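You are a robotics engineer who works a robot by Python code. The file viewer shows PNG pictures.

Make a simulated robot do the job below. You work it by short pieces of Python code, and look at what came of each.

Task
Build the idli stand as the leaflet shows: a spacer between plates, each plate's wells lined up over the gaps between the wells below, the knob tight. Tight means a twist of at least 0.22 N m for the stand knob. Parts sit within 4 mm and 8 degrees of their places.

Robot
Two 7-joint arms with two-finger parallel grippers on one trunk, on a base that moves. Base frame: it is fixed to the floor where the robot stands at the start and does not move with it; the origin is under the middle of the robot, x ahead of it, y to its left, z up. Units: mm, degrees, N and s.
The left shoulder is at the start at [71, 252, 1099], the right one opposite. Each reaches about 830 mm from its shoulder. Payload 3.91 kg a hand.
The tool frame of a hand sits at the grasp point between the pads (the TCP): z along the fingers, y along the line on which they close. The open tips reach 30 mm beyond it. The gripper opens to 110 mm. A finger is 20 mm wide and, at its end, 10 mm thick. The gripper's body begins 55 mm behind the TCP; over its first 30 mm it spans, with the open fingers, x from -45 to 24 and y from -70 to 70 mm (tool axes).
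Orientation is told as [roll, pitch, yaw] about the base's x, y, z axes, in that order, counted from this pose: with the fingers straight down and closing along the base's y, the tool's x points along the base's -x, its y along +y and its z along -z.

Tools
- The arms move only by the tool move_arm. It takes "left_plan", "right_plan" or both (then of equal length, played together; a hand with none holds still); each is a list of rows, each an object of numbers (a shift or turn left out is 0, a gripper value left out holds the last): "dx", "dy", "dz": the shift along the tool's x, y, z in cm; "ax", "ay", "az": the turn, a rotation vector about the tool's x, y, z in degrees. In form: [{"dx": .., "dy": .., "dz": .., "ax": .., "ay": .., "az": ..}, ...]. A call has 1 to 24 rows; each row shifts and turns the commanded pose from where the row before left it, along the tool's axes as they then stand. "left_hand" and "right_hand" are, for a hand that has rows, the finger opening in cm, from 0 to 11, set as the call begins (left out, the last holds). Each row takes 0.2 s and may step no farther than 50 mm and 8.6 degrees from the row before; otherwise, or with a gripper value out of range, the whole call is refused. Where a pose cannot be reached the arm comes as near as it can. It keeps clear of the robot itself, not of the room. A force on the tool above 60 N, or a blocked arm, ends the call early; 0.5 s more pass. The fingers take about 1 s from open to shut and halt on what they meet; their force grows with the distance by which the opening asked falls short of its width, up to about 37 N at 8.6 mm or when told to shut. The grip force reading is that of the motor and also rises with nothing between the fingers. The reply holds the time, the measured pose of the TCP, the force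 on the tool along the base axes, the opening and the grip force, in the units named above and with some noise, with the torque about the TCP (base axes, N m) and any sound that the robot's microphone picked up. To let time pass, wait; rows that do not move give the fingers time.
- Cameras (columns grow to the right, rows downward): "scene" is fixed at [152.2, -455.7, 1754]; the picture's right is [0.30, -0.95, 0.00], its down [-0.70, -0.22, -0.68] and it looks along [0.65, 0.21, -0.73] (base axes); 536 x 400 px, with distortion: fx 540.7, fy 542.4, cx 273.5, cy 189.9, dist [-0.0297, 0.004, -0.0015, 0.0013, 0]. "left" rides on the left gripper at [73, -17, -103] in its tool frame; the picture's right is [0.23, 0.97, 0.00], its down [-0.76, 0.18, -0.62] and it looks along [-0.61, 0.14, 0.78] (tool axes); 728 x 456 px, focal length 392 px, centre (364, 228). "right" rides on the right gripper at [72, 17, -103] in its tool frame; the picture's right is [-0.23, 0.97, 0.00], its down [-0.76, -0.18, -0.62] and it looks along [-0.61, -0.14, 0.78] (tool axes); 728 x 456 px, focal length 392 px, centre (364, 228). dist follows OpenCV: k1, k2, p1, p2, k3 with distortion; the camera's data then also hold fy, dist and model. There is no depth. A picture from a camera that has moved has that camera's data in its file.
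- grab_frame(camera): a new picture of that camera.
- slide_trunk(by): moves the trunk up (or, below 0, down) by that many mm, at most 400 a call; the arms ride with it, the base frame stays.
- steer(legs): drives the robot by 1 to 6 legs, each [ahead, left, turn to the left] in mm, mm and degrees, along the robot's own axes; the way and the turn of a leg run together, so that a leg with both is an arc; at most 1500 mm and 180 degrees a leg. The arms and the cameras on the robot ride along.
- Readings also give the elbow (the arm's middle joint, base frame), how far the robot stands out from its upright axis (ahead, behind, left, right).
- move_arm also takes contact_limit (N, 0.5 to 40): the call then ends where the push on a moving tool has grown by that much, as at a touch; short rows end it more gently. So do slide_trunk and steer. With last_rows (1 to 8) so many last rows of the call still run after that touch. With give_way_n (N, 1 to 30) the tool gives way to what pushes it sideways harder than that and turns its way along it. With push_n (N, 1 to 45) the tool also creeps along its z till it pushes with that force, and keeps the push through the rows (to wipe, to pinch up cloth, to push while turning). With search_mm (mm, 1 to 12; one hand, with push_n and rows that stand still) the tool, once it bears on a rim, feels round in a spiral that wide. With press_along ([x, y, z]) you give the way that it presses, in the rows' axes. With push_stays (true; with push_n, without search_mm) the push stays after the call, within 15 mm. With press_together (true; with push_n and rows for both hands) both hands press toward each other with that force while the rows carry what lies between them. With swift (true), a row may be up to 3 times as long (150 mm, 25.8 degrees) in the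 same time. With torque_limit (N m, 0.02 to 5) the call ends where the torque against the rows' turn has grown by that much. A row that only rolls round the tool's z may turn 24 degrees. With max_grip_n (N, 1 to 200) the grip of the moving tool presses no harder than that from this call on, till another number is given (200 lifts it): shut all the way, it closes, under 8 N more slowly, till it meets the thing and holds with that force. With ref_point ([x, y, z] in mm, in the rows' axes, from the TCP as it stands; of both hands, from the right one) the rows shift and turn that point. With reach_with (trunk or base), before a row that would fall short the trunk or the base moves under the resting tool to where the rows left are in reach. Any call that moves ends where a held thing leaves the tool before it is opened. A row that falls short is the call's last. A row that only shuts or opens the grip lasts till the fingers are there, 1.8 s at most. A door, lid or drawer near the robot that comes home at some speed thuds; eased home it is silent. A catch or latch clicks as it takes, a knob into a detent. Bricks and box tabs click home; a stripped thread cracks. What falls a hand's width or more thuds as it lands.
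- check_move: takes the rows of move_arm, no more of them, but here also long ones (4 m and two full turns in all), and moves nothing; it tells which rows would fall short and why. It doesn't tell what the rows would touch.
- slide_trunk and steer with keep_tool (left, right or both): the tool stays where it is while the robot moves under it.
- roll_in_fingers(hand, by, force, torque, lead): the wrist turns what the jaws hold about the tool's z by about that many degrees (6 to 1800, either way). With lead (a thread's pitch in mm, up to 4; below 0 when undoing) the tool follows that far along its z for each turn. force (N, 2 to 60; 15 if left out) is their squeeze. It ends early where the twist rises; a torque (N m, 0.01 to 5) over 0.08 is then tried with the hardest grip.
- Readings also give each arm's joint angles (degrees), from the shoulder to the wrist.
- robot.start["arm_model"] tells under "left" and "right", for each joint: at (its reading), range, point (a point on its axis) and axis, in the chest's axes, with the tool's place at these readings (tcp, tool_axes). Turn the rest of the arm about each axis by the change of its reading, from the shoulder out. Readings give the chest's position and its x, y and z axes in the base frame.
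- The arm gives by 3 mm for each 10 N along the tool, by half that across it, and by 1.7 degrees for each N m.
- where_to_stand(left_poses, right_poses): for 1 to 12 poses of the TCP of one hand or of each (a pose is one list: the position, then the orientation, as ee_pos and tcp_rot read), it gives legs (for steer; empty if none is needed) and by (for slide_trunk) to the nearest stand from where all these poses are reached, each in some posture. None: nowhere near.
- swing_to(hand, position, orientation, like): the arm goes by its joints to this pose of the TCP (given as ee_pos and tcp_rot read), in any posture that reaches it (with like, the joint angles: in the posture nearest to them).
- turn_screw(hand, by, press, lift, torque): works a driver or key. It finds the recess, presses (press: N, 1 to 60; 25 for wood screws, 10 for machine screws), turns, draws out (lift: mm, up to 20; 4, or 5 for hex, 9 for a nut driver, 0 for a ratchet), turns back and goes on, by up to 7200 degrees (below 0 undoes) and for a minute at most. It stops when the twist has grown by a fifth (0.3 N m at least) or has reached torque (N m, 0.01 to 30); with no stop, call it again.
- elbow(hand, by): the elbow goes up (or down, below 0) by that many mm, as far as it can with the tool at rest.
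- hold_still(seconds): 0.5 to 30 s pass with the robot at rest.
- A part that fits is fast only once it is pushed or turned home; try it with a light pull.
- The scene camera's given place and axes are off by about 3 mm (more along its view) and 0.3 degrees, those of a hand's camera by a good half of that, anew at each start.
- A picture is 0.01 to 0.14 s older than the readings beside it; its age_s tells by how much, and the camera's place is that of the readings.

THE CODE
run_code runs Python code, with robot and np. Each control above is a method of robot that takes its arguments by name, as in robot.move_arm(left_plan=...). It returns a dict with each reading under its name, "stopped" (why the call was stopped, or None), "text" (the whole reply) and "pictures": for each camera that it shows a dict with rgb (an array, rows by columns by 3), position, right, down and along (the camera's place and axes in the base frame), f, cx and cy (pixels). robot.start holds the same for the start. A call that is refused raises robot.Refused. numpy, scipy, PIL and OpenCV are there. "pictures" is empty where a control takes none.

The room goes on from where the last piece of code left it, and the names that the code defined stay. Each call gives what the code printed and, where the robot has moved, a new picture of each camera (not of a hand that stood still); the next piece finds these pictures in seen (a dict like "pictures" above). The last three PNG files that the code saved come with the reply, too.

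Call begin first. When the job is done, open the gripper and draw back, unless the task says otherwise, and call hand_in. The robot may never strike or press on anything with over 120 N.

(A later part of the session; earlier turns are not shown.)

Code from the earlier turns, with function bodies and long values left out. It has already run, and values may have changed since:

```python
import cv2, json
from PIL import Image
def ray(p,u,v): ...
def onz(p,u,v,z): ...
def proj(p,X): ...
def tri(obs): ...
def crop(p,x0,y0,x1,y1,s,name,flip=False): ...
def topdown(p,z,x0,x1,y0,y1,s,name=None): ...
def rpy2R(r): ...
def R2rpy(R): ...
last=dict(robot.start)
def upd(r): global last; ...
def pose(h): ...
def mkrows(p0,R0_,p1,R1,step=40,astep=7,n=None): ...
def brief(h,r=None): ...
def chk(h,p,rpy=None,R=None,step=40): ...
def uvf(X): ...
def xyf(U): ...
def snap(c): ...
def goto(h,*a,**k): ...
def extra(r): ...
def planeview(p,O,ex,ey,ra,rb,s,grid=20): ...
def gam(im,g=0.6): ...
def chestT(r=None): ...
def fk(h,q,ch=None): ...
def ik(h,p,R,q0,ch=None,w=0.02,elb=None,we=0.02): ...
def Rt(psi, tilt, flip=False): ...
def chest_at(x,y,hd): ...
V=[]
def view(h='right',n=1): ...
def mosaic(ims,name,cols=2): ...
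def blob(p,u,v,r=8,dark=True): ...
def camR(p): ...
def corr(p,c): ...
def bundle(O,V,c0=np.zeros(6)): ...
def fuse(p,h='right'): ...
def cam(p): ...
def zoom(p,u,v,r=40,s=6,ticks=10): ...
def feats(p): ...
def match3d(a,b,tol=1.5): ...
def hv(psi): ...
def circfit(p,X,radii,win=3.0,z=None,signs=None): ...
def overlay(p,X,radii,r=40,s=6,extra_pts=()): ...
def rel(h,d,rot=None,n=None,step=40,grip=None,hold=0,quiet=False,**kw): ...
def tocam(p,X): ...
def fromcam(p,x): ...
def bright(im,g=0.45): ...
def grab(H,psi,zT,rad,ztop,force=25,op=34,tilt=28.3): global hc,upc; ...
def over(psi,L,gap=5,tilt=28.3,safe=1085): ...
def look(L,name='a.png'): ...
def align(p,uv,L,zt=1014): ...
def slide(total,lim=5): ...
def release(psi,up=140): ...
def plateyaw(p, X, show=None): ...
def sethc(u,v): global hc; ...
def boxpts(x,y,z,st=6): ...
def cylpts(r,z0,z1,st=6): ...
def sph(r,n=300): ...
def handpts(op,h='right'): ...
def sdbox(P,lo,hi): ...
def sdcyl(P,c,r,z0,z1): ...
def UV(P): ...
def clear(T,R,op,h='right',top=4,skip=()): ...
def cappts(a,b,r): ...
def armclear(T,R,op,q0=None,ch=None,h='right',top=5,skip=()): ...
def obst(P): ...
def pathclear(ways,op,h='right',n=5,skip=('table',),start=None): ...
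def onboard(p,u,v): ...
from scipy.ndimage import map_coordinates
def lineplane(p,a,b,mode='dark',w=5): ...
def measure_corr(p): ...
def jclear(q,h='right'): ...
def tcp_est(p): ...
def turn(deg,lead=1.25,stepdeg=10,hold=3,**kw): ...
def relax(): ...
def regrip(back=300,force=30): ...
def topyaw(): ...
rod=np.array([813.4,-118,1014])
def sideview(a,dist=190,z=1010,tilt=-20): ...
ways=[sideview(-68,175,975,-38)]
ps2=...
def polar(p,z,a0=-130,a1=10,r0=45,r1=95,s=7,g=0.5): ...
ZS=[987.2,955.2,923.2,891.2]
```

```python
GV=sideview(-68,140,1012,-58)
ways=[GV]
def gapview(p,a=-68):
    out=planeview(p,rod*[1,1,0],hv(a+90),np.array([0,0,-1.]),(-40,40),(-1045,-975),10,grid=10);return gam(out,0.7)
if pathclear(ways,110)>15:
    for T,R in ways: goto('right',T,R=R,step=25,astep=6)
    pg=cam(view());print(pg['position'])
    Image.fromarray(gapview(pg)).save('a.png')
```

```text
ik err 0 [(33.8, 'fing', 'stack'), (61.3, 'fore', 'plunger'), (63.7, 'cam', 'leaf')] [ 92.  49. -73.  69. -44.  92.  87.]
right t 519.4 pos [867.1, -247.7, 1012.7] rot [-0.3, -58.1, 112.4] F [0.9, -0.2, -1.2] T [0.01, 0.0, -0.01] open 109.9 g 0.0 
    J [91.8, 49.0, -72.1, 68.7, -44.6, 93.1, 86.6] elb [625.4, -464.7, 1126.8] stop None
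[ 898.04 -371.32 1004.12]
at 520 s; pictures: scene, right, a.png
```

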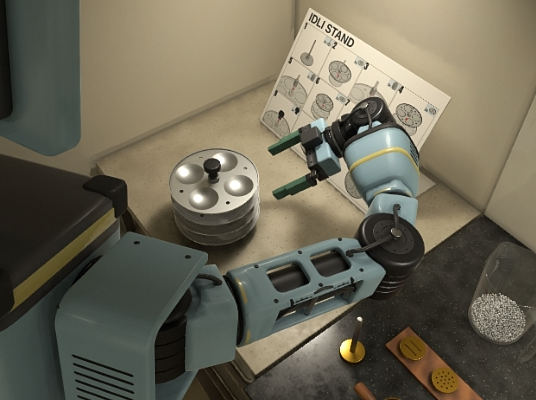

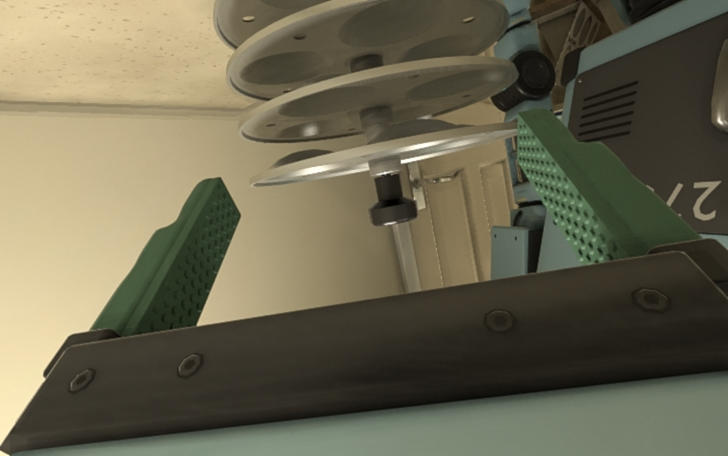

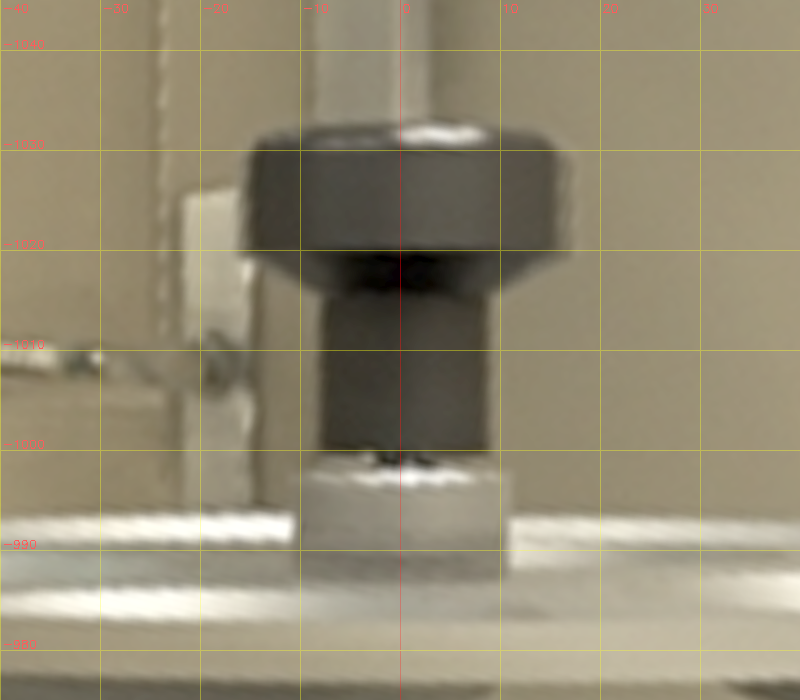

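```python
ways=[(rod*[1,1,0]+150*hv(-68)+[0,0,1080],Rt(-68,-25)),([835,-170,1105],Rt(-40,0)),([*rod[:2],1085],Rt(0,0))]
if pathclear(ways,44)>15:
    for T,R in ways: goto('right',T,R=R,step=25,astep=6,grip=46,quiet=True)
    goto('right',[*rod[:2],1046],R=Rt(30,0),step=10,contact_limit=5)
    pa=cam(view());Ka=circfit(pa,[*rod[:2],1031],[16.1],win=3);Pa_=tcp_est(pa)
    r=upd(robot.move_arm(right_plan=[dict(az=-18.0)]*10+[dict(dx=0.0)]));extra(r)
    pb=cam(view());Kb=circfit(pb,[*rod[:2],1031],[16.1],win=3);Pb_=tcp_est(pb)
    print(Ka,Pa_,Ka-Pa_);print(Kb,Pb_,Kb-Pb_);brief('right')
    mosaic([gam(overlay(pa,Ka,[16.3],r=60,s=6)),gam(overlay(pb,Kb,[16.3],r=60,s=6))],'a.png')
```

```text
ik err 0 [(32.7, 'fing', 'stack'), (43.9, 'fing', 'rod'), (75.4, 'fore', 'plunger')] [115.  34. -82. 104. -83.  99.  71.]
right t 527.2 pos [812.0, -117.2, 1046.6] rot [-0.2, -0.3, -150.2] F [0.4, 0.9, -0.7] T [0.02, 0.0, -0.01] open 45.6 g 0.1 
    J [110.6, 34.7, -82.8, 105.7, -87.5, 97.0, 41.3] elb [683.4, -396.6, 1197.0] stop None
[ 814.6 -117.6 1031. ] [ 811.92 -117.2  1046.67] [  2.68  -0.4  -15.67]
[ 812.  -118.2 1031. ] [ 813.42 -118.   1046.9 ] [ -1.42  -0.2  -15.9 ]
right t 530.3 pos [813.7, -117.6, 1047.2] rot [0.3, 0.0, 29.8] F [0.4, 0.1, 0.6] T [0.01, -0.01, -0.01] open 45.6 g 0.1 
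    J [109.7, 34.6, -81.3, 105.7, -88.3, 98.0, -138.7] elb [685.3, -400.9, 1192.3] stop None
at 531 s; pictures: scene, right, a.png
```

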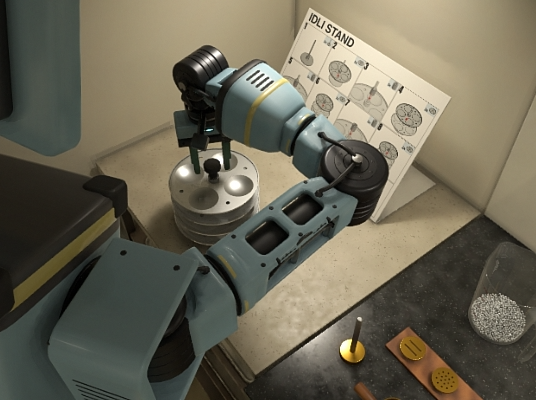

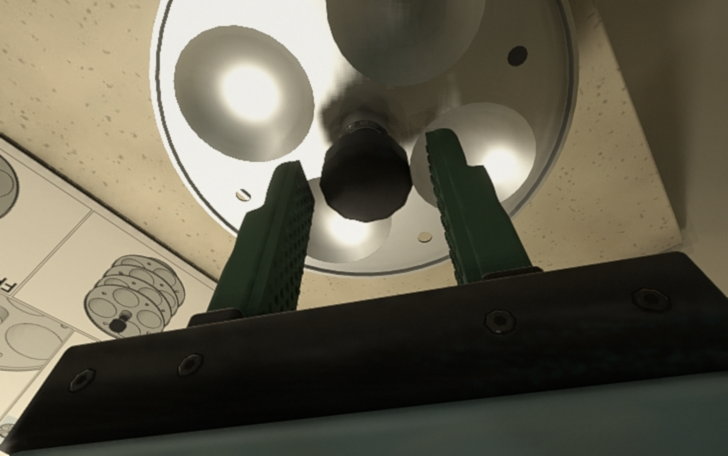

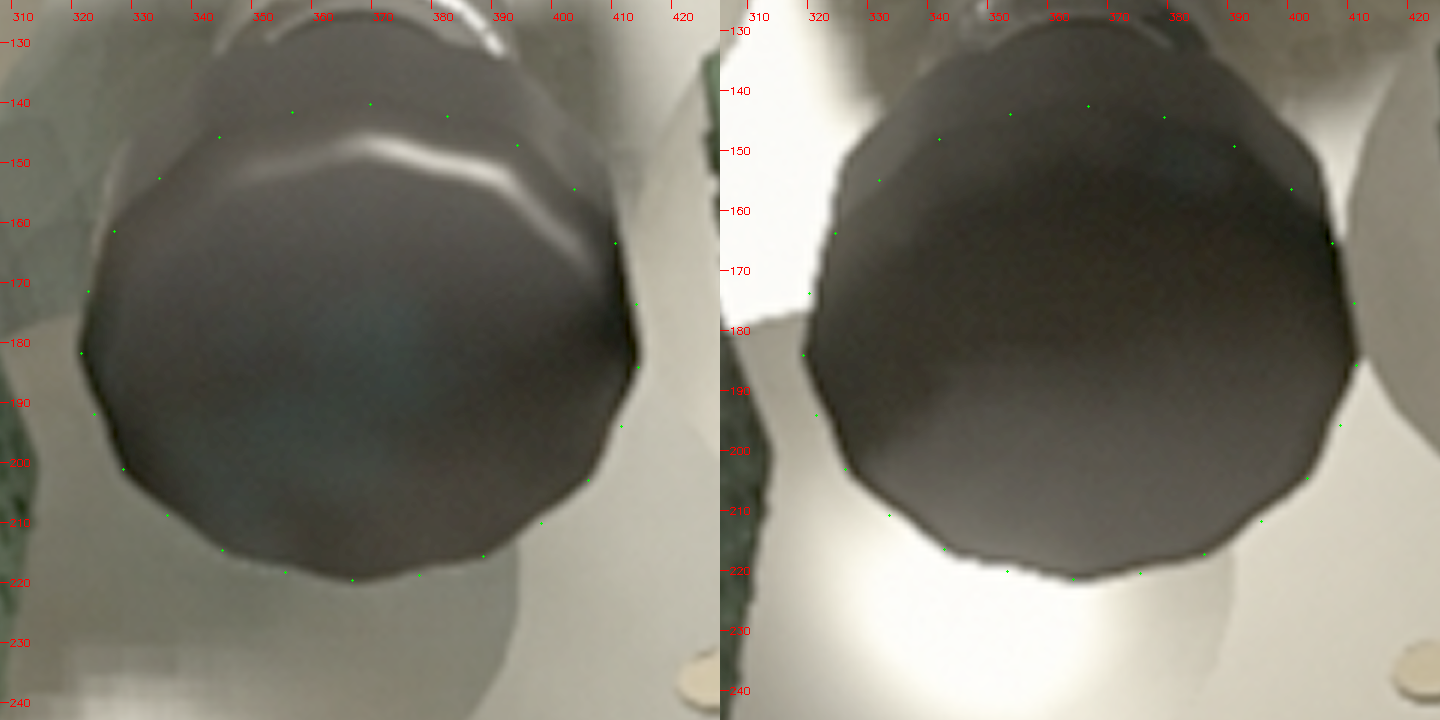

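```python
rel('right',[0,0,0],grip=0,hold=3,max_grip_n=200);relax()
def pturn(deg,push,tl,stepdeg=8,hold=3):
    n=int(np.ceil(abs(deg)/stepdeg))
    rows=[dict(az=deg/n) for i in range(n)]+[dict(dx=0.0)]*hold
    r=upd(robot.move_arm(right_plan=rows,push_n=push,torque_limit=tl));extra(r);brief('right');print('mean',r.get('right_mean force'));return r
for deg in (100,100,100):
    r=pturn(deg,10,0.12)
    p,y=topyaw()
    if r['stopped']: break
```

```text
right t 532.2 pos [813.7, -117.8, 1047.2] rot [0.1, 0.0, 29.7] F [-0.2, -0.3, -0.4] T [0.01, 0.01, 0.0] open 32.0 g 36.9 
    J [109.7, 34.6, -81.3, 105.7, -88.3, 98.0, -138.5] elb [685.3, -400.9, 1192.3] stop None
relaxed [-0.1  -0.12 -0.33]
right t 536.2 pos [813.7, -117.4, 1046.8] rot [0.1, 0.0, -69.9] F [2.8, 0.1, 9.9] T [-0.05, 0.09, 0.02] open 32.0 g 37.0 
    J [108.8, 34.5, -80.3, 105.8, -89.1, 98.7, -38.9] elb [685.0, -394.5, 1191.2] stop None
mean [2.44, 0.25, 10.16]
few vents -43.5
right t 540.1 pos [813.7, -117.1, 1046.2] rot [0.1, 0.2, -169.9] F [1.7, 0.8, 9.7] T [-0.22, -0.2, 0.02] open 32.0 g 37.2 
    J [107.8, 34.2, -79.0, 105.7, -89.8, 99.7, 61.1] elb [688.0, -395.7, 1184.4] stop None
mean [1.66, 0.65, 9.99]
few vents 43.0
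right t 544.0 pos [813.4, -117.3, 1045.9] rot [0.0, 0.0, 89.9] F [-0.2, -2.6, 10.8] T [-0.05, 0.13, 0.0] open 32.0 g 36.9 
    J [106.5, 34.0, -77.5, 105.6, -90.5, 100.9, 161.3] elb [686.3, -393.7, 1177.0] stop None
mean [0.97, -2.94, 9.92]
vents 2 centre [ 813.36 -118.52] yaw -45.99 res 0.8
at 545 s; pictures: scene, right
```

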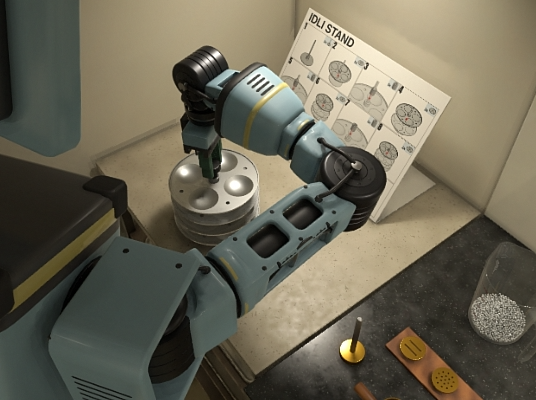

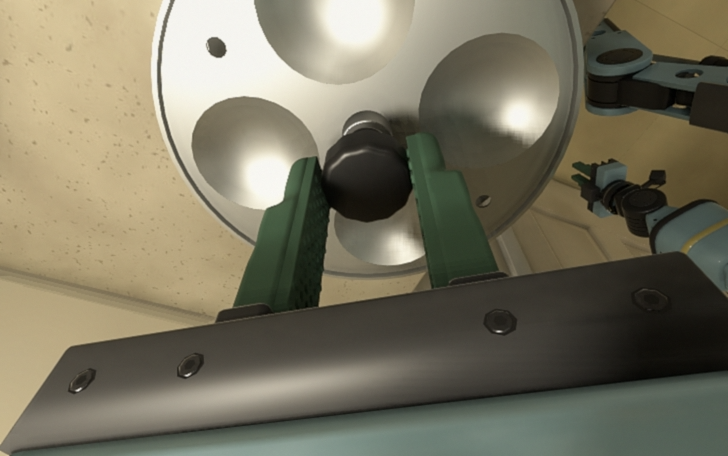

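```python
def regrip2(back=300):
    r=upd(robot.hold_still(seconds=0.5));F=np.array(r['right_mean force']);print('F',F)
    if F[2]>3: rel('right',[0,0,F[2]*0.3-0.3],hold=1,quiet=True)
    rel('right',[0,0,0],grip=44,hold=2,quiet=True)
    n=int(np.ceil(back/20));r=upd(robot.move_arm(right_plan=[dict(az=-back/n)]*n+[dict(dx=0.0)]));extra(r)
    p=cam(view());Kc=circfit(p,[*rod[:2],1030],[16.1],win=3);print('knob px',proj(p,Kc),Kc,tcp_est(p))
    rel('right',[0,0,0],grip=0,hold=3,max_grip_n=200,quiet=True);brief('right');relax()
regrip2(300)
for deg in (100,100,100):
    r=pturn(deg,10,0.10,stepdeg=6)
    p,y=topyaw()
    if r['stopped']: break
```

```text
F [ 0.55 -2.66 10.2 ]
knob px [[364.49 190.13]] [ 811.5 -116.9 1030. ] [ 811.65 -116.91 1044.77]
right t 551.8 pos [813.2, -116.9, 1045.5] rot [0.3, 0.0, 29.8] F [1.6, -2.0, 0.6] T [0.01, 0.0, 0.01] open 32.1 g 36.9 
    J [105.7, 34.2, -76.9, 105.9, -90.8, 100.9, -138.6] elb [688.6, -392.4, 1172.9] stop None
relaxed [ 0.08 -0.34 -0.08]
right t 557.7 pos [813.1, -116.9, 1045.4] rot [0.5, 0.2, -70.1] F [1.0, 2.8, 9.8] T [-0.01, -0.11, 0.01] open 32.1 g 36.5 
    J [104.1, 33.8, -75.0, 105.9, -92.1, 102.1, -38.8] elb [687.6, -391.9, 1170.1] stop None
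mean [0.54, 1.09, 10.19]
few vents -45.0
right t 563.4 pos [813.2, -117.8, 1045.3] rot [0.0, 0.3, -169.8] F [1.8, -1.3, 10.2] T [-0.19, -0.2, 0.05] open 32.1 g 36.7 
    J [102.2, 33.2, -72.7, 105.7, -93.6, 104.1, 60.7] elb [687.7, -387.3, 1161.5] stop None
mean [1.33, -0.7, 10.47]
few vents 42.5
  >> stopped in row 7 (right hand): the torque grew by the amount asked; the commanded pose is now the measured one
right t 567.5 pos [813.1, -118.3, 1045.2] rot [0.0, 0.2, 155.5] F [0.3, -0.7, -0.5] T [0.01, -0.06, -0.06] open 32.1 g 37.0 
    J [101.5, 33.0, -71.6, 105.8, -94.0, 104.9, 95.5] elb [687.3, -390.0, 1158.2] stop stopped in row 7 (right hand): the torque grew by the amount asked; the commanded pose is now the measured one
mean None
vents 2 centre [ 811.82 -119.05] yaw 41.7 res 0.12
at 568 s; pictures: scene, right
```

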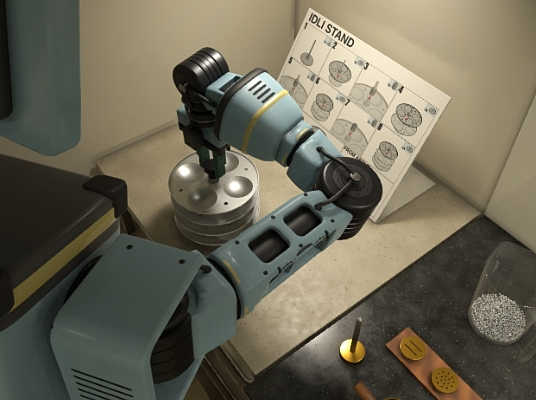

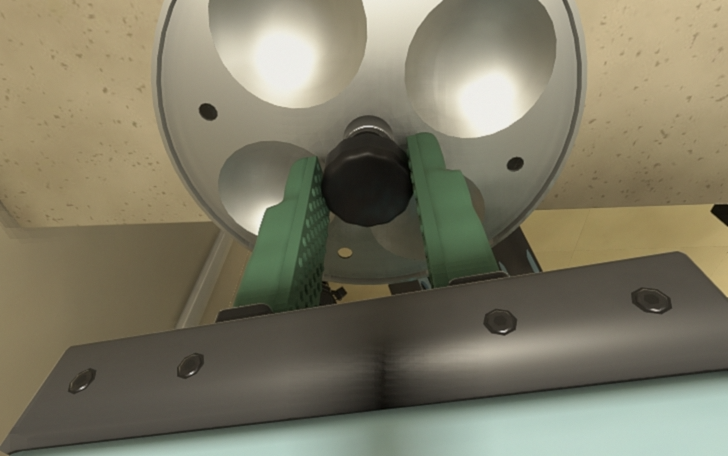

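```python
def tq(n=4):
    T=[];F=[]
    for i in range(n):
        r=upd(robot.hold_still(seconds=0.5));T.append(r['right_wrist_torque']);F.append(r['right_mean force'])
    return np.mean(T,0),np.mean(F,0)
r=upd(robot.move_arm(right_plan=[dict(dx=0.0)]*8,push_n=22));extra(r);brief('right');print(tq())
for i in range(8):
    r=upd(robot.move_arm(right_plan=[dict(az=1.5)]*3+[dict(dx=0.0)]*2,push_n=22,torque_limit=0.3));extra(r)
    t0=r['right_wrist_torque'];T,F=tq(3);p,y=topyaw()
    print(i,'yaw',last['right_tcp_rot'][2],'T end',t0,'T',T,'F',F,'plate',round(y,1))
    if T[2]>0.3 or t0[2]>0.33 or r['stopped']: break
```

```text
right t 569.7 pos [813.0, -118.2, 1045.1] rot [-0.2, 0.5, 155.5] F [0.0, -2.5, 22.0] T [-0.16, 0.15, -0.01] open 32.1 g 37.0 
    J [101.3, 33.0, -71.6, 105.7, -94.4, 104.9, 95.3] elb [686.7, -389.2, 1153.9] stop None
(array([-0.16,  0.12, -0.04]), array([-0.36, -2.05, 22.24]))
vents 2 centre [ 811.74 -118.3 ] yaw 40.7 res 0.32
0 yaw 151.3 T end [-0.03, -0.02, 0.04] T [-0.04  0.03  0.07] F [-0.7  -2.42 21.51] plate 40.7
vents 2 centre [ 811.59 -118.11] yaw 39.78 res 0.17
1 yaw 146.9 T end [-0.13, 0.11, 0.06] T [-0.21  0.12  0.05] F [ 0.08 -1.9  21.65] plate 39.8
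vents 2 centre [ 812.11 -118.45] yaw 38.8 res 0.06
2 yaw 142.4 T end [-0.04, 0.05, 0.05] T [-0.06  0.05  0.04] F [-1.01 -2.39 21.55] plate 38.8
vents 2 centre [ 812.45 -118.36] yaw 37.8 res 0.3
3 yaw 137.8 T end [-0.16, 0.05, 0.1] T [-0.14  0.08  0.05] F [-2.64 -2.5  21.2 ] plate 37.8
vents 2 centre [ 812.36 -118.6 ] yaw 36.32 res 0.2
4 yaw 133.2 T end [-0.09, 0.04, 0.03] T [-0.04  0.02  0.06] F [-1.03 -2.67 21.36] plate 36.3
vents 2 centre [ 812.37 -118.46] yaw 35.18 res 0.16
5 yaw 128.8 T end [-0.02, 0.03, 0.03] T [-0.05  0.04  0.03] F [-3.2  -3.44 21.55] plate 35.2
vents 2 centre [ 811.88 -117.78] yaw 34.23 res 0.48
6 yaw 124.3 T end [-0.03, 0.0, 0.05] T [-0.07  0.01  0.06] F [-1.25 -2.87 21.7 ] plate 34.2
vents 2 centre [ 812.31 -118.12] yaw 32.56 res 0.31
7 yaw 119.6 T end [-0.09, 0.02, 0.09] T [-0.03  0.04  0.05] F [-1.23 -2.37 21.75] plate 32.6
at 600 s; pictures: scene, right
```

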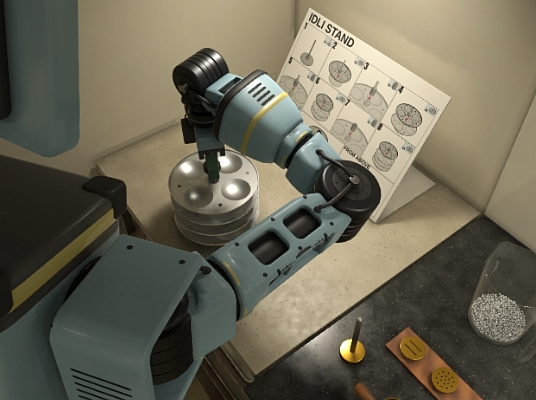

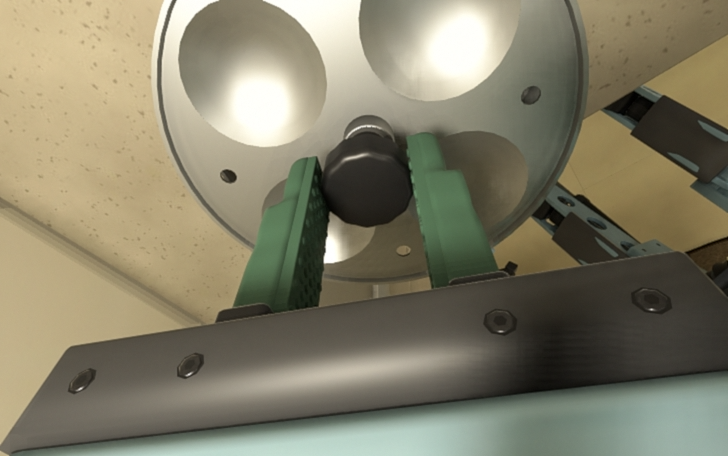

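```python
def letgo_and_side():
    global rod,ps2,pg
    r=upd(robot.hold_still(seconds=0.5));F=np.array(r['right_mean force'])
    if F[2]>3: rel('right',[0,0,F[2]*0.3-0.3],n=2,hold=1,quiet=True)
    rel('right',[0,0,0],grip=50,hold=3,quiet=True)
    rel('right',[0,0,55],n=4,quiet=True)
    goto('right',[810,-119,1100],R=Rt(-20,15),grip=110,quiet=True)
    p=cam(view());y,c=plateyaw(p,np.array([*rod[:2],987.2]));rod=np.array([c[0],c[1],1014])
    ways=[([860,-250,1100],Rt(-50,-10)),sideview(-68,175,975,-38),sideview(-68,140,1012,-58)]
    assert pathclear(ways,110)>15
    goto('right',ways[0][0],R=ways[0][1],step=25,astep=6,quiet=True)
    goto('right',ways[1][0],R=ways[1][1],step=25,astep=6,quiet=True);ps2=cam(view())
    goto('right',ways[2][0],R=ways[2][1],step=25,astep=6,quiet=True);pg=cam(view())
    mosaic([polar(ps2,z,-150,20) for z in ZS[1:]],'a.png',1);Image.fromarray(gapview(pg)).save('b.png')
letgo_and_side()
```

```text
vents 4 centre [ 812.7 -118.8] yaw 32.78 res 0.28
ik err 0 [(33.8, 'fing', 'stack'), (53.5, 'fore', 'plunger'), (62.9, 'cam', 'leaf'), (65.6, 'fing', 'rod')] [ 89.  49. -68.  69. -47.  94.  88.]
at 613 s; pictures: scene, right, a.png, b.png
```

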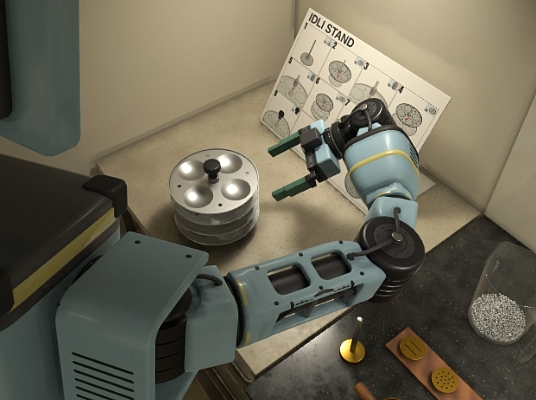

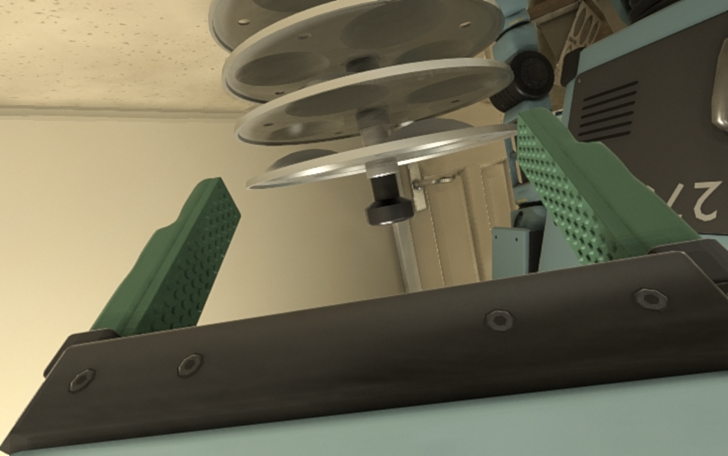

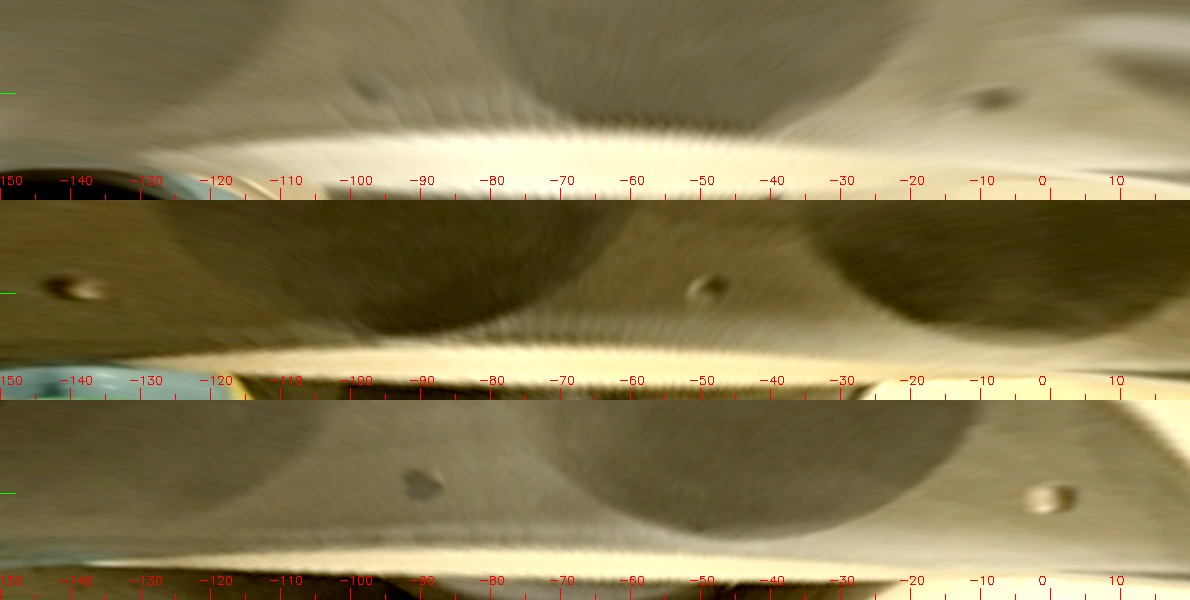

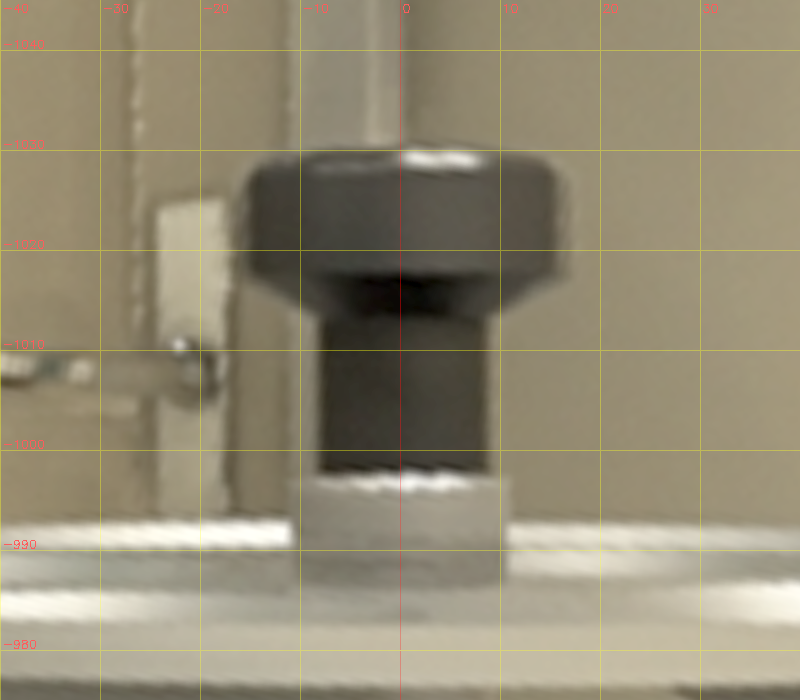

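```python
def toknob(psi,zT=1043.5,force=200):
    ways=[(rod*[1,1,0]+150*hv(-68)+[0,0,1080],Rt(-68,-25)),([835,-170,1105],Rt(-40,0)),([*rod[:2],1085],Rt(0,0))]
    if np.hypot(*(pose('right')[0]-rod)[:2])<40: ways=ways[2:]
    assert pathclear(ways,46)>15
    for T,R in ways: goto('right',T,R=R,step=25,astep=6,grip=46,quiet=True)
    n=int(np.ceil(abs(psi)/20))
    if n: upd(robot.move_arm(right_plan=[dict(az=-psi/n)]*n))
    goto('right',[*rod[:2],zT],R=Rt(psi,0),step=10,contact_limit=5,quiet=True)
    for i in range(2):
        p=cam(view());Kc=circfit(p,[*rod[:2],1027],[16.1],win=3);P=tcp_est(p);d=Kc-P;d[2]=0;print('knob',Kc,'tcp',P,'px',proj(p,Kc))
        if np.linalg.norm(d)<0.8: break
        rel('right',d*0.8,hold=1,quiet=True)
    Image.fromarray(gam(overlay(p,Kc,[16.3],r=60,s=6))).save('c.png')
    rel('right',[0,0,0],grip=0,hold=3,max_grip_n=force,quiet=True);brief('right');relax()
toknob(-50)
p,y=topyaw()
r=upd(robot.move_arm(right_plan=[dict(dx=0.0)]*8,push_n=15));extra(r)
for i in range(4):
    r=upd(robot.move_arm(right_plan=[dict(az=-1.0)]*8+[dict(dx=0.0)]*2,push_n=15));extra(r)
    t0=r['right_wrist_torque'];T,F=tq(2);p,y=topyaw()
    print(i,'yaw',last['right_tcp_rot'][2],'T end',t0,'T',T,'F',F,'plate',round(y,1))
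```

```text
ik err 0 [(31.7, 'fing', 'stack'), (44.3, 'fing', 'rod'), (71.6, 'fore', 'plunger')] [114.  34. -80. 105. -84. 101.  71.]
knob [ 813.1 -116.7 1027. ] tcp [ 812.1  -119.53 1043.38] px [[358.87 192.45]]
knob [ 812.8 -116.2 1027. ] tcp [ 813.42 -116.82 1044.25] px [[365.27 188.3 ]]
right t 624.4 pos [812.2, -115.5, 1045.4] rot [0.2, -0.2, 129.8] F [0.9, 0.0, -0.1] T [-0.02, -0.02, -0.01] open 31.9 g 37.0 
    J [110.9, 34.6, -83.7, 105.7, -87.6, 96.2, 121.3] elb [685.7, -395.0, 1196.9] stop None
relaxed [0.45 0.58 0.16]
vents 2 centre [ 812.85 -117.82] yaw 32.6 res 0.05
vents 2 centre [ 813.04 -117.98] yaw 35.12 res 0.01
0 yaw 137.9 T end [0.01, -0.06, -0.07] T [ 0.   -0.08 -0.06] F [-1.12 -1.54 13.95] plate 35.1
vents 2 centre [ 812.44 -117.59] yaw 37.31 res 0.28
1 yaw 145.9 T end [0.02, -0.03, -0.07] T [ 0.01 -0.02 -0.05] F [-1.56 -2.08 15.49] plate 37.3
vents 2 centre [ 812.87 -117.53] yaw 39.37 res 0.11
2 yaw 153.9 T end [-0.02, -0.02, -0.08] T [-0.01 -0.01 -0.03] F [-1.91 -1.73 15.41] plate 39.4
vents 2 centre [ 812.83 -117.84] yaw 41.23 res 0.11
3 yaw 161.9 T end [-0.01, -0.02, -0.09] T [-0.03 -0.01 -0.04] F [-1.3  -2.05 15.61] plate 41.2
at 642 s; pictures: scene, right, c.png
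```

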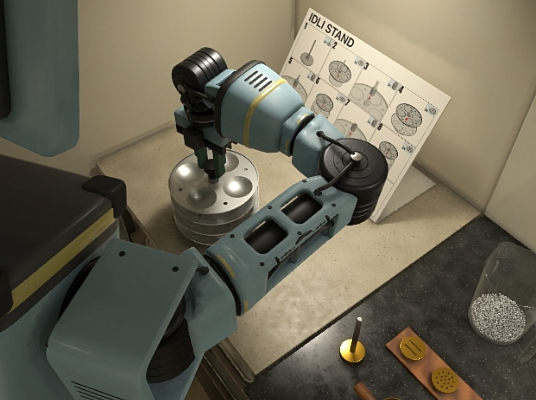

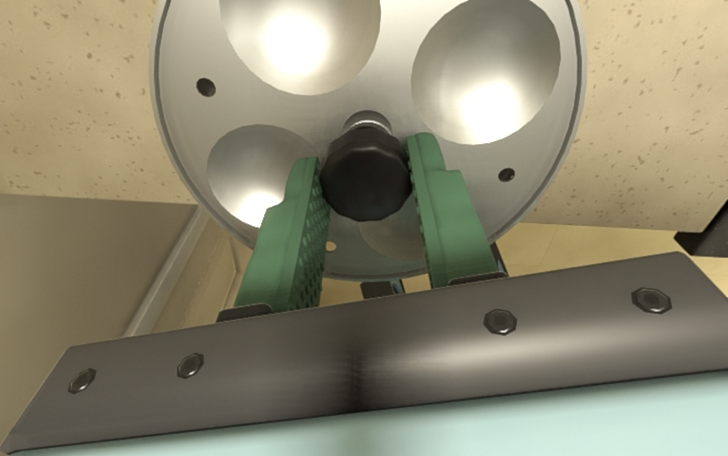

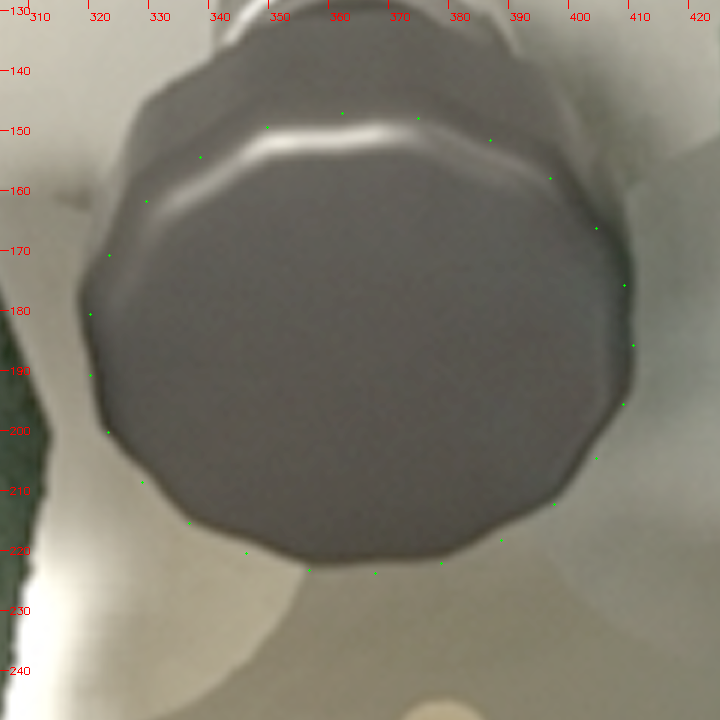

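```python
r=upd(robot.move_arm(right_plan=[dict(az=16.0)]*2+[dict(dx=0.0)]*2,push_n=15,torque_limit=0.35));extra(r)
t0=r['right_wrist_torque'];T,F=tq(2);p,y=topyaw()
print('yaw',last['right_tcp_rot'][2],'T end',t0,'T',T,'F',F,'plate',round(y,1));brief('right')
```

```text
vents 2 centre [ 812.3  -117.55] yaw 40.25 res 0.35
yaw 130.1 T end [-0.04, -0.03, 0.06] T [-0.04 -0.01  0.09] F [ 1.33 -0.38 15.3 ] plate 40.2
right t 644.6 pos [812.1, -115.2, 1045.3] rot [0.0, 0.2, 130.1] F [1.2, -0.5, 15.3] T [-0.04, -0.04, 0.1] open 31.9 g 37.3 
    J [109.9, 34.4, -82.6, 105.7, -88.5, 97.0, 121.1] elb [686.3, -395.7, 1197.9] stop None
at 645 s; pictures: scene, right
```

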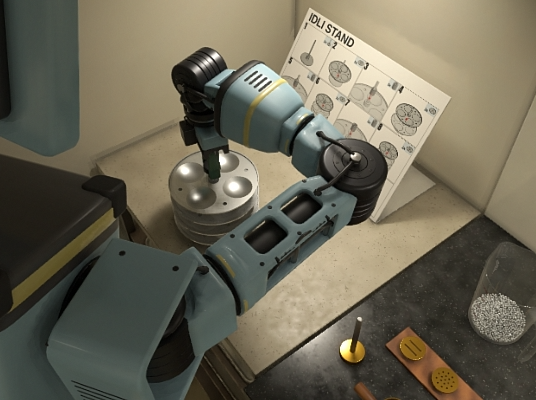

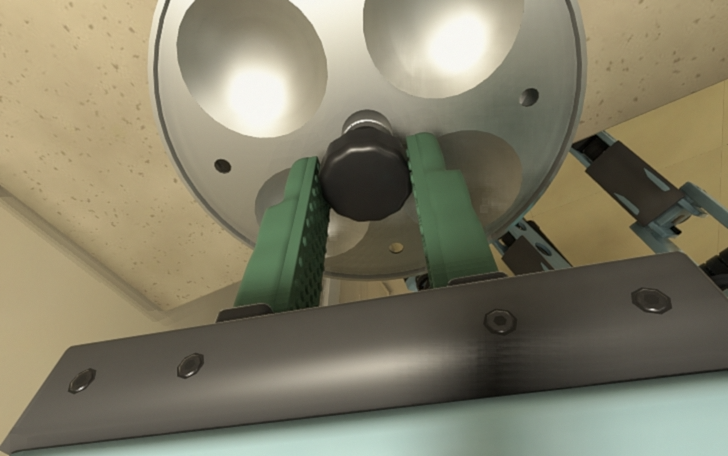

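```python
def regrip3(back):
    r=upd(robot.hold_still(seconds=0.5));F=np.array(r['right_mean force'])
    if F[2]>3: rel('right',[0,0,F[2]*0.3-0.3],hold=1,quiet=True)
    rel('right',[0,0,0],grip=44,hold=2,quiet=True)
    n=int(np.ceil(abs(back)/20));r=upd(robot.move_arm(right_plan=[dict(az=-back/n)]*n+[dict(dx=0.0)]));extra(r)
    p=cam(view());Kc=circfit(p,[*rod[:2],1027],[16.1],win=3);print('knob px',proj(p,Kc),Kc,tcp_est(p))
    rel('right',[0,0,0],grip=0,hold=3,max_grip_n=200,quiet=True);brief('right');relax()
def quick(deg,push=20,tl=0.35,n=1):
    r=upd(robot.move_arm(right_plan=[dict(az=deg/n)]*n+[dict(dx=0.0)]*2,push_n=push,torque_limit=tl));extra(r)
    t0=r['right_wrist_torque'];T,F=tq(3);p,y=topyaw()
    print('yaw',last['right_tcp_rot'][2],'T end',t0,'T',T,'F',F,'plate',round(y,1),'J7',last['right_joint angles'][6]);return r,T,y
regrip3(180)
r=upd(robot.move_arm(right_plan=[dict(dx=0.0)]*8,push_n=20));extra(r);p,y=topyaw()
for i in range(4):
    r,T,y=quick(15)
    if r['stopped'] or T[2]>0.25: break
```

```text
knob px [[369.32 194.33]] [ 813.4 -117.2 1027. ] [ 811.44 -116.92 1040.89]
right t 651.4 pos [812.7, -115.7, 1039.6] rot [-0.4, 0.1, -50.2] F [1.7, 2.1, 0.5] T [-0.04, 0.02, -0.03] open 31.8 g 37.1 
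    J [108.9, 34.2, -81.7, 105.5, -89.0, 97.9, -58.7] elb [686.0, -394.9, 1192.2] stop None
relaxed [ 0.69 -0.42  3.  ]
vents 3 centre [ 812.81 -116.55] yaw 40.26 res 0.23
vents 2 centre [ 813.13 -116.23] yaw 39.54 res 0.67
yaw -64.8 T end [-0.13, 0.13, 0.05] T [-0.14  0.16  0.08] F [-0.   -1.6  19.91] plate 39.5 J7 -44.0
few vents 37.5
yaw -79.7 T end [-0.06, 0.03, 0.04] T [-0.05  0.    0.06] F [ 0.7  -1.11 21.63] plate 37.5 J7 -29.0
few vents 37.0
yaw -95.0 T end [-0.06, 0.07, 0.07] T [-0.05  0.03  0.05] F [ 1.12 -1.08 19.72] plate 37.0 J7 -13.9
vents 2 centre [ 813.8 -116.8] yaw 36.09 res 0.3
yaw -109.6 T end [0.0, 0.04, 0.09] T [-0.02  0.04  0.1 ] F [ 1.53 -1.23 20.11] plate 36.1 J7 1.0
at 668 s; pictures: scene, right
```

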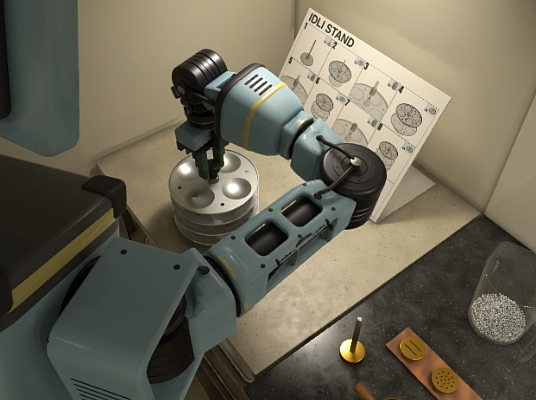

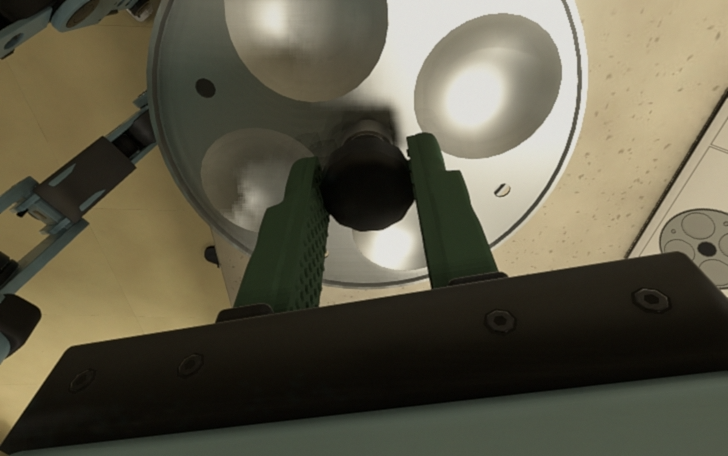

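```python
r=upd(robot.move_arm(right_plan=[dict(dx=0.0)]*5,push_n=12));extra(r)
r,T,y=quick(-3,push=12)
r,T,y=quick(96,push=12,tl=0.28,n=8);print(r['text'])
```

```text
vents 2 centre [ 813.28 -116.55] yaw 36.82 res 0.29
yaw -107.3 T end [0.0, -0.04, -0.02] T [-0.03 -0.04 -0.04] F [ 1.24 -0.42 13.82] plate 36.8 J7 -1.5
  >> stopped in row 3 (right hand): the torque grew by the amount asked; the commanded pose is now the measured one
vents 2 centre [ 809.98 -118.79] yaw 36.85 res 2.67
yaw -131.9 T end [0.05, 0.04, -0.1] T [ 0.04  0.04 -0.05] F [-0.02 -0.22  0.03] plate 36.9 J7 23.2
time_s: 674.0
left_ee_pos: [419.6, 372.2, 372.8]
left_tcp_rot: [7.0, -9.5, -2.4]
left_ft_force: [-1.2, 0.3, -0.3]
left_wrist_torque: [-0.04, -0.01, 0.0]
left_opening: 19.9
left_grasp_force: 0.1
left_joint angles: [9.4, 6.7, 1.9, 21.2, 17.4, -0.8, -19.1]
left_elbow: [362.5, 312.6, 865.2]
right_ee_pos: [814.2, -115.1, 1039.9]
right_tcp_rot: [0.3, -0.1, -132.1]
right_ft_force: [0.6, -0.9, 0.0]
right_wrist_torque: [0.05, 0.04, -0.1]
right_opening: 31.8
right_grasp_force: 37.1
right_joint angles: [107.5, 34.0, -80.0, 105.6, -90.3, 98.9, 23.4]
right_elbow: [687.9, -393.6, 1185.3]
right joints allow a turn about the tool's z of: [150.0, -190.0]
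trunk travel left (down, up): [-451.0, 63.0]
robot x, y, heading: [348.3, 20.8, 0.3]
stands out: [552.0, 280.0, 401.0, 480.0]
chest position: [376.9, 20.6, 1200.1]
chest axes: [[0.9372, -0.0009, -0.3489], [0.001, 1.0, 0.0], [0.3489, -0.0003, 0.9372]]
stops so far: 1
stopped in row 3 (right hand): the torque grew by the amount asked; the commanded pose is now the measured one
at 676 s; pictures: scene, right
```

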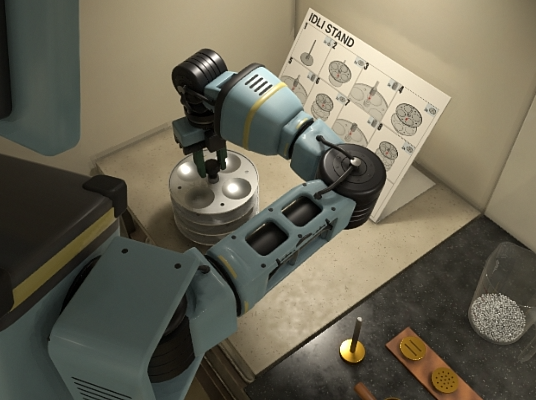

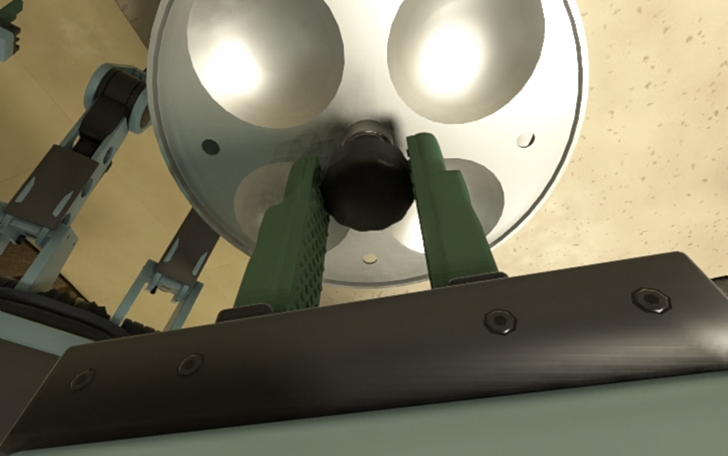

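```python
r=upd(robot.move_arm(right_plan=[dict(dx=0.0)]*8,push_n=15));extra(r)
def step(deg,push=15,n=1,rd=3):
    r=upd(robot.move_arm(right_plan=[dict(az=deg/n)]*n+[dict(dx=0.0)]*2,push_n=push));extra(r)
    t0=r['right_wrist_torque'];T,F=tq(rd);p,y=topyaw()
    print('yaw',last['right_tcp_rot'][2],'T end',t0[2],'T',T,'F',F,'plate',round(y,1),'J7',last['right_joint angles'][6]);return r,T,y
for i in range(5):
    r,T,y=step(6)
    if T[2]>0.25: break
```

```text
vents 2 centre [ 809.28 -117.6 ] yaw 36.98 res 1.79
yaw -137.4 T end 0.11 T [-0.04  0.11  0.09] F [ 0.04 -2.31 15.94] plate 37.0 J7 28.6
vents 2 centre [ 811.34 -117.05] yaw 34.77 res 0.23
yaw -143.4 T end 0.15 T [-0.06  0.    0.08] F [-0.79 -1.83 15.45] plate 34.8 J7 34.6
vents 2 centre [ 811.73 -116.83] yaw 33.3 res 0.4
yaw -149.4 T end 0.16 T [-0.05  0.    0.07] F [-0.51 -1.76 15.45] plate 33.3 J7 40.6
vents 2 centre [ 813.05 -117.83] yaw 30.99 res 0.52
yaw -155.4 T end 0.22 T [-0.06  0.    0.1 ] F [-0.76 -1.69 15.2 ] plate 31.0 J7 46.6
few vents 32.0
yaw -160.8 T end 0.39 T [-0.11 -0.02  0.37] F [ 0.4  -1.82 14.52] plate 32.0 J7 52.0
at 692 s; pictures: scene, right
```

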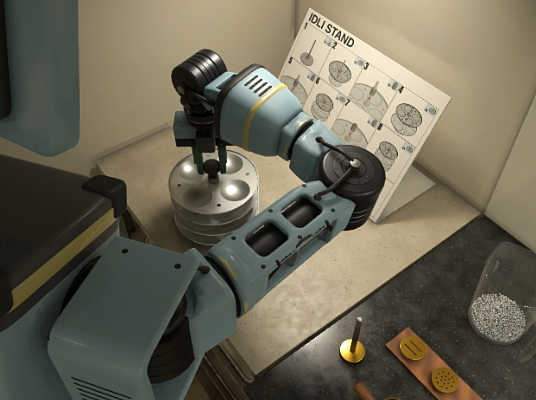

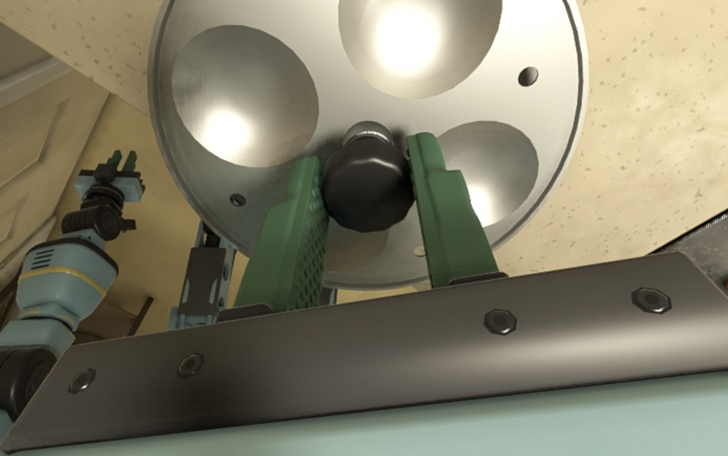

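```python
def wellyaw(p,X,geo=None,a0=None,free=True):
    im=p['rgb'].astype(np.float32);g=cv2.GaussianBlur(np.log(im.mean(2)+15),(0,0),0.8)
    green=((im[...,1]>im[...,0]*1.12)&(im[...,1]>im[...,2]*1.05)).astype(np.uint8)
    bad=cv2.dilate(green,np.ones((11,11),np.uint8));yy,xx=np.mgrid[:g.shape[0],:g.shape[1]];bad[yy>(335-0.155*(xx-70))]=1
    kp=proj(p,[X[0],X[1],1022])[0];kr=24*392/((np.array([X[0],X[1],1022])-p['position'])@p['along']);bad[np.hypot(xx-kp[0],yy-kp[1])<kr]=1
    th=np.linspace(0,2*np.pi,72,endpoint=False);U=np.stack([np.cos(th),np.sin(th),0*th],1)
    def sc(x,geo):
        Cn=np.vstack([np.repeat([np.array([x[0],x[1],X[2]])+geo[0]*hv(x[2]+45+90*k)],72,0) for k in range(4)]);UU=np.tile(U,(4,1))
        a=proj(p,Cn+UU*(geo[1]-0.6));b=proj(p,Cn+UU*(geo[1]+0.6))
        ok=(a[:,0]>3)&(a[:,0]<724)&(a[:,1]>3)&(a[:,1]<450);a,b=a[ok],b[ok];ok=bad[a[:,1].astype(int),a[:,0].astype(int)]==0;a,b=a[ok],b[ok]
        return np.sqrt(np.abs(map_coordinates(g,[a[:,1],a[:,0]],order=1)-map_coordinates(g,[b[:,1],b[:,0]],order=1,mode='nearest'))).mean()
    from scipy.optimize import minimize
    geo=geo or GEO
    cands=[(sc([X[0]+dx,X[1]+dy,a],geo),X[0]+dx,X[1]+dy,a) for a in (np.arange(0,90,1.5) if a0 is None else np.arange(a0-9,a0+9,1)) for dx in (-1.5,0,1.5) for dy in (-1.5,0,1.5)]
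    b=max(cands);s=minimize(lambda x:-sc(x,geo),b[1:],method='Nelder-Mead',options=dict(xatol=0.02,initial_simplex=np.array(b[1:])+np.vstack([np.zeros(3),np.eye(3)*0.7])))
    return s.x,-s.fun
pt=[cam(v) for v in V if abs(v['tcp'][2]-1094)<2 and v['open']>85][-1]
best=max((wellyaw(pt,np.array([813.3,-117.8,987.2]),geo=(a,b),a0=45)[1],a,b) for a in np.arange(47,54,1.) for b in np.arange(26,31,0.75));print(best)
GEO=best[1:]
print(wellyaw(pt,np.array([813.3,-117.8,987.2])))
for v in V[-9:]: print(wellyaw(cam(v),np.array([*rod[:2],987.2]),a0=36))
```

```text
(np.float64(0.47328171133995056), np.float64(52.0), np.float64(29.0))
(array([ 813.22, -117.64,   44.84]), np.float64(0.47328171133995056))
(array([ 813.1 , -116.55,   37.18]), np.float64(0.5111538767814636))
(array([ 813.84, -116.76,   36.23]), np.float64(0.5375467538833618))
(array([ 813.39, -116.53,   37.04]), np.float64(0.5464158654212952))
(array([ 813.61, -117.01,   35.96]), np.float64(0.5457541942596436))
(array([ 814.04, -116.83,   34.96]), np.float64(0.5409377217292786))
(array([ 813.64, -116.96,   33.57]), np.float64(0.5290675759315491))
(array([ 813.62, -117.19,   32.49]), np.float64(0.4951232969760895))
(array([ 813.16, -117.96,   31.  ]), np.float64(0.5129159688949585))
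(array([ 812.99, -117.75,   30.49]), np.float64(0.5073662996292114))
at 692 s; pictures: none, as the robot has not moved
```

```python
yawT=30.5
def topyaw():
    global yawT
    p=cam(view());x,s=wellyaw(p,np.array([*rod[:2],987.2]),a0=yawT);yawT=x[2];return p,x[2]
rod=np.array([813.3,-117.3,1014])
tightJ=last['right_joint angles'][6];back=0
for i in range(10):
    r,T,y=step(-8,push=15,n=12,rd=1);back+=8
    if y>46.5: break
print(back)
```

```text
yaw -153.5 T end -0.07 T [-0.07  0.   -0.01] F [-0.99 -2.28 15.24] plate 35.0 J7 44.9
yaw -145.9 T end -0.06 T [0.01 0.1  0.01] F [-0.64 -1.69 15.22] plate 39.7 J7 37.1
yaw -137.7 T end -0.1 T [-0.05  0.01 -0.04] F [-0.68 -1.51 15.74] plate 44.7 J7 29.0
yaw -129.7 T end -0.1 T [-0.05 -0.03 -0.07] F [-1.62  0.37 14.8 ] plate 49.4 J7 21.0
32
at 708 s; pictures: scene, right
```

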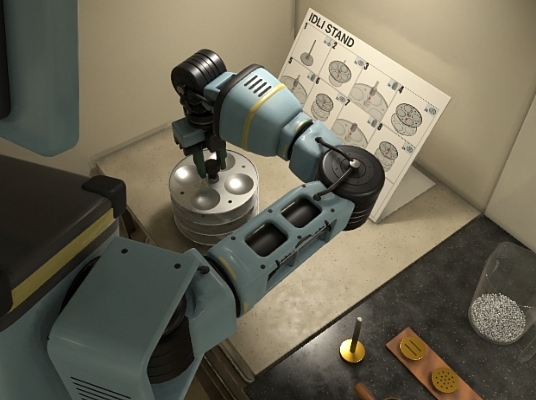

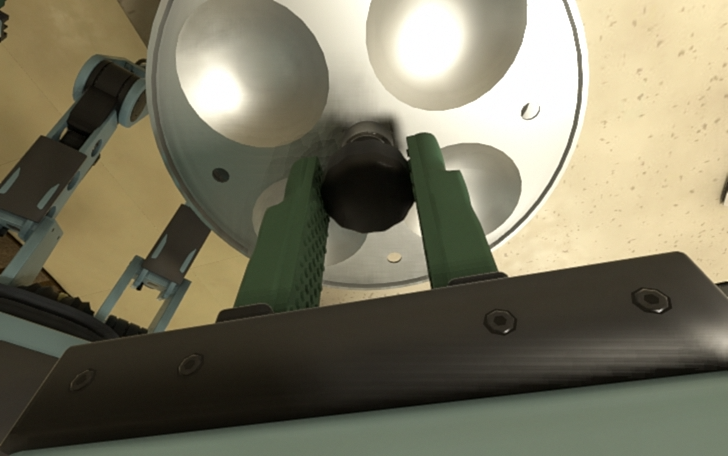

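```python
r,T,y=step(28,push=18,n=2)
if T[2]<0.3:
    r,T,y=step(3,push=18,n=1)
```

```text
yaw -157.5 T end 0.09 T [-0.01  0.05  0.09] F [-0.81 -1.89 17.53] plate 47.5 J7 48.6
yaw -160.3 T end 0.15 T [-0.03  0.02  0.09] F [-0.7  -1.79 17.62] plate 46.4 J7 51.5
at 714 s; pictures: scene, right
```

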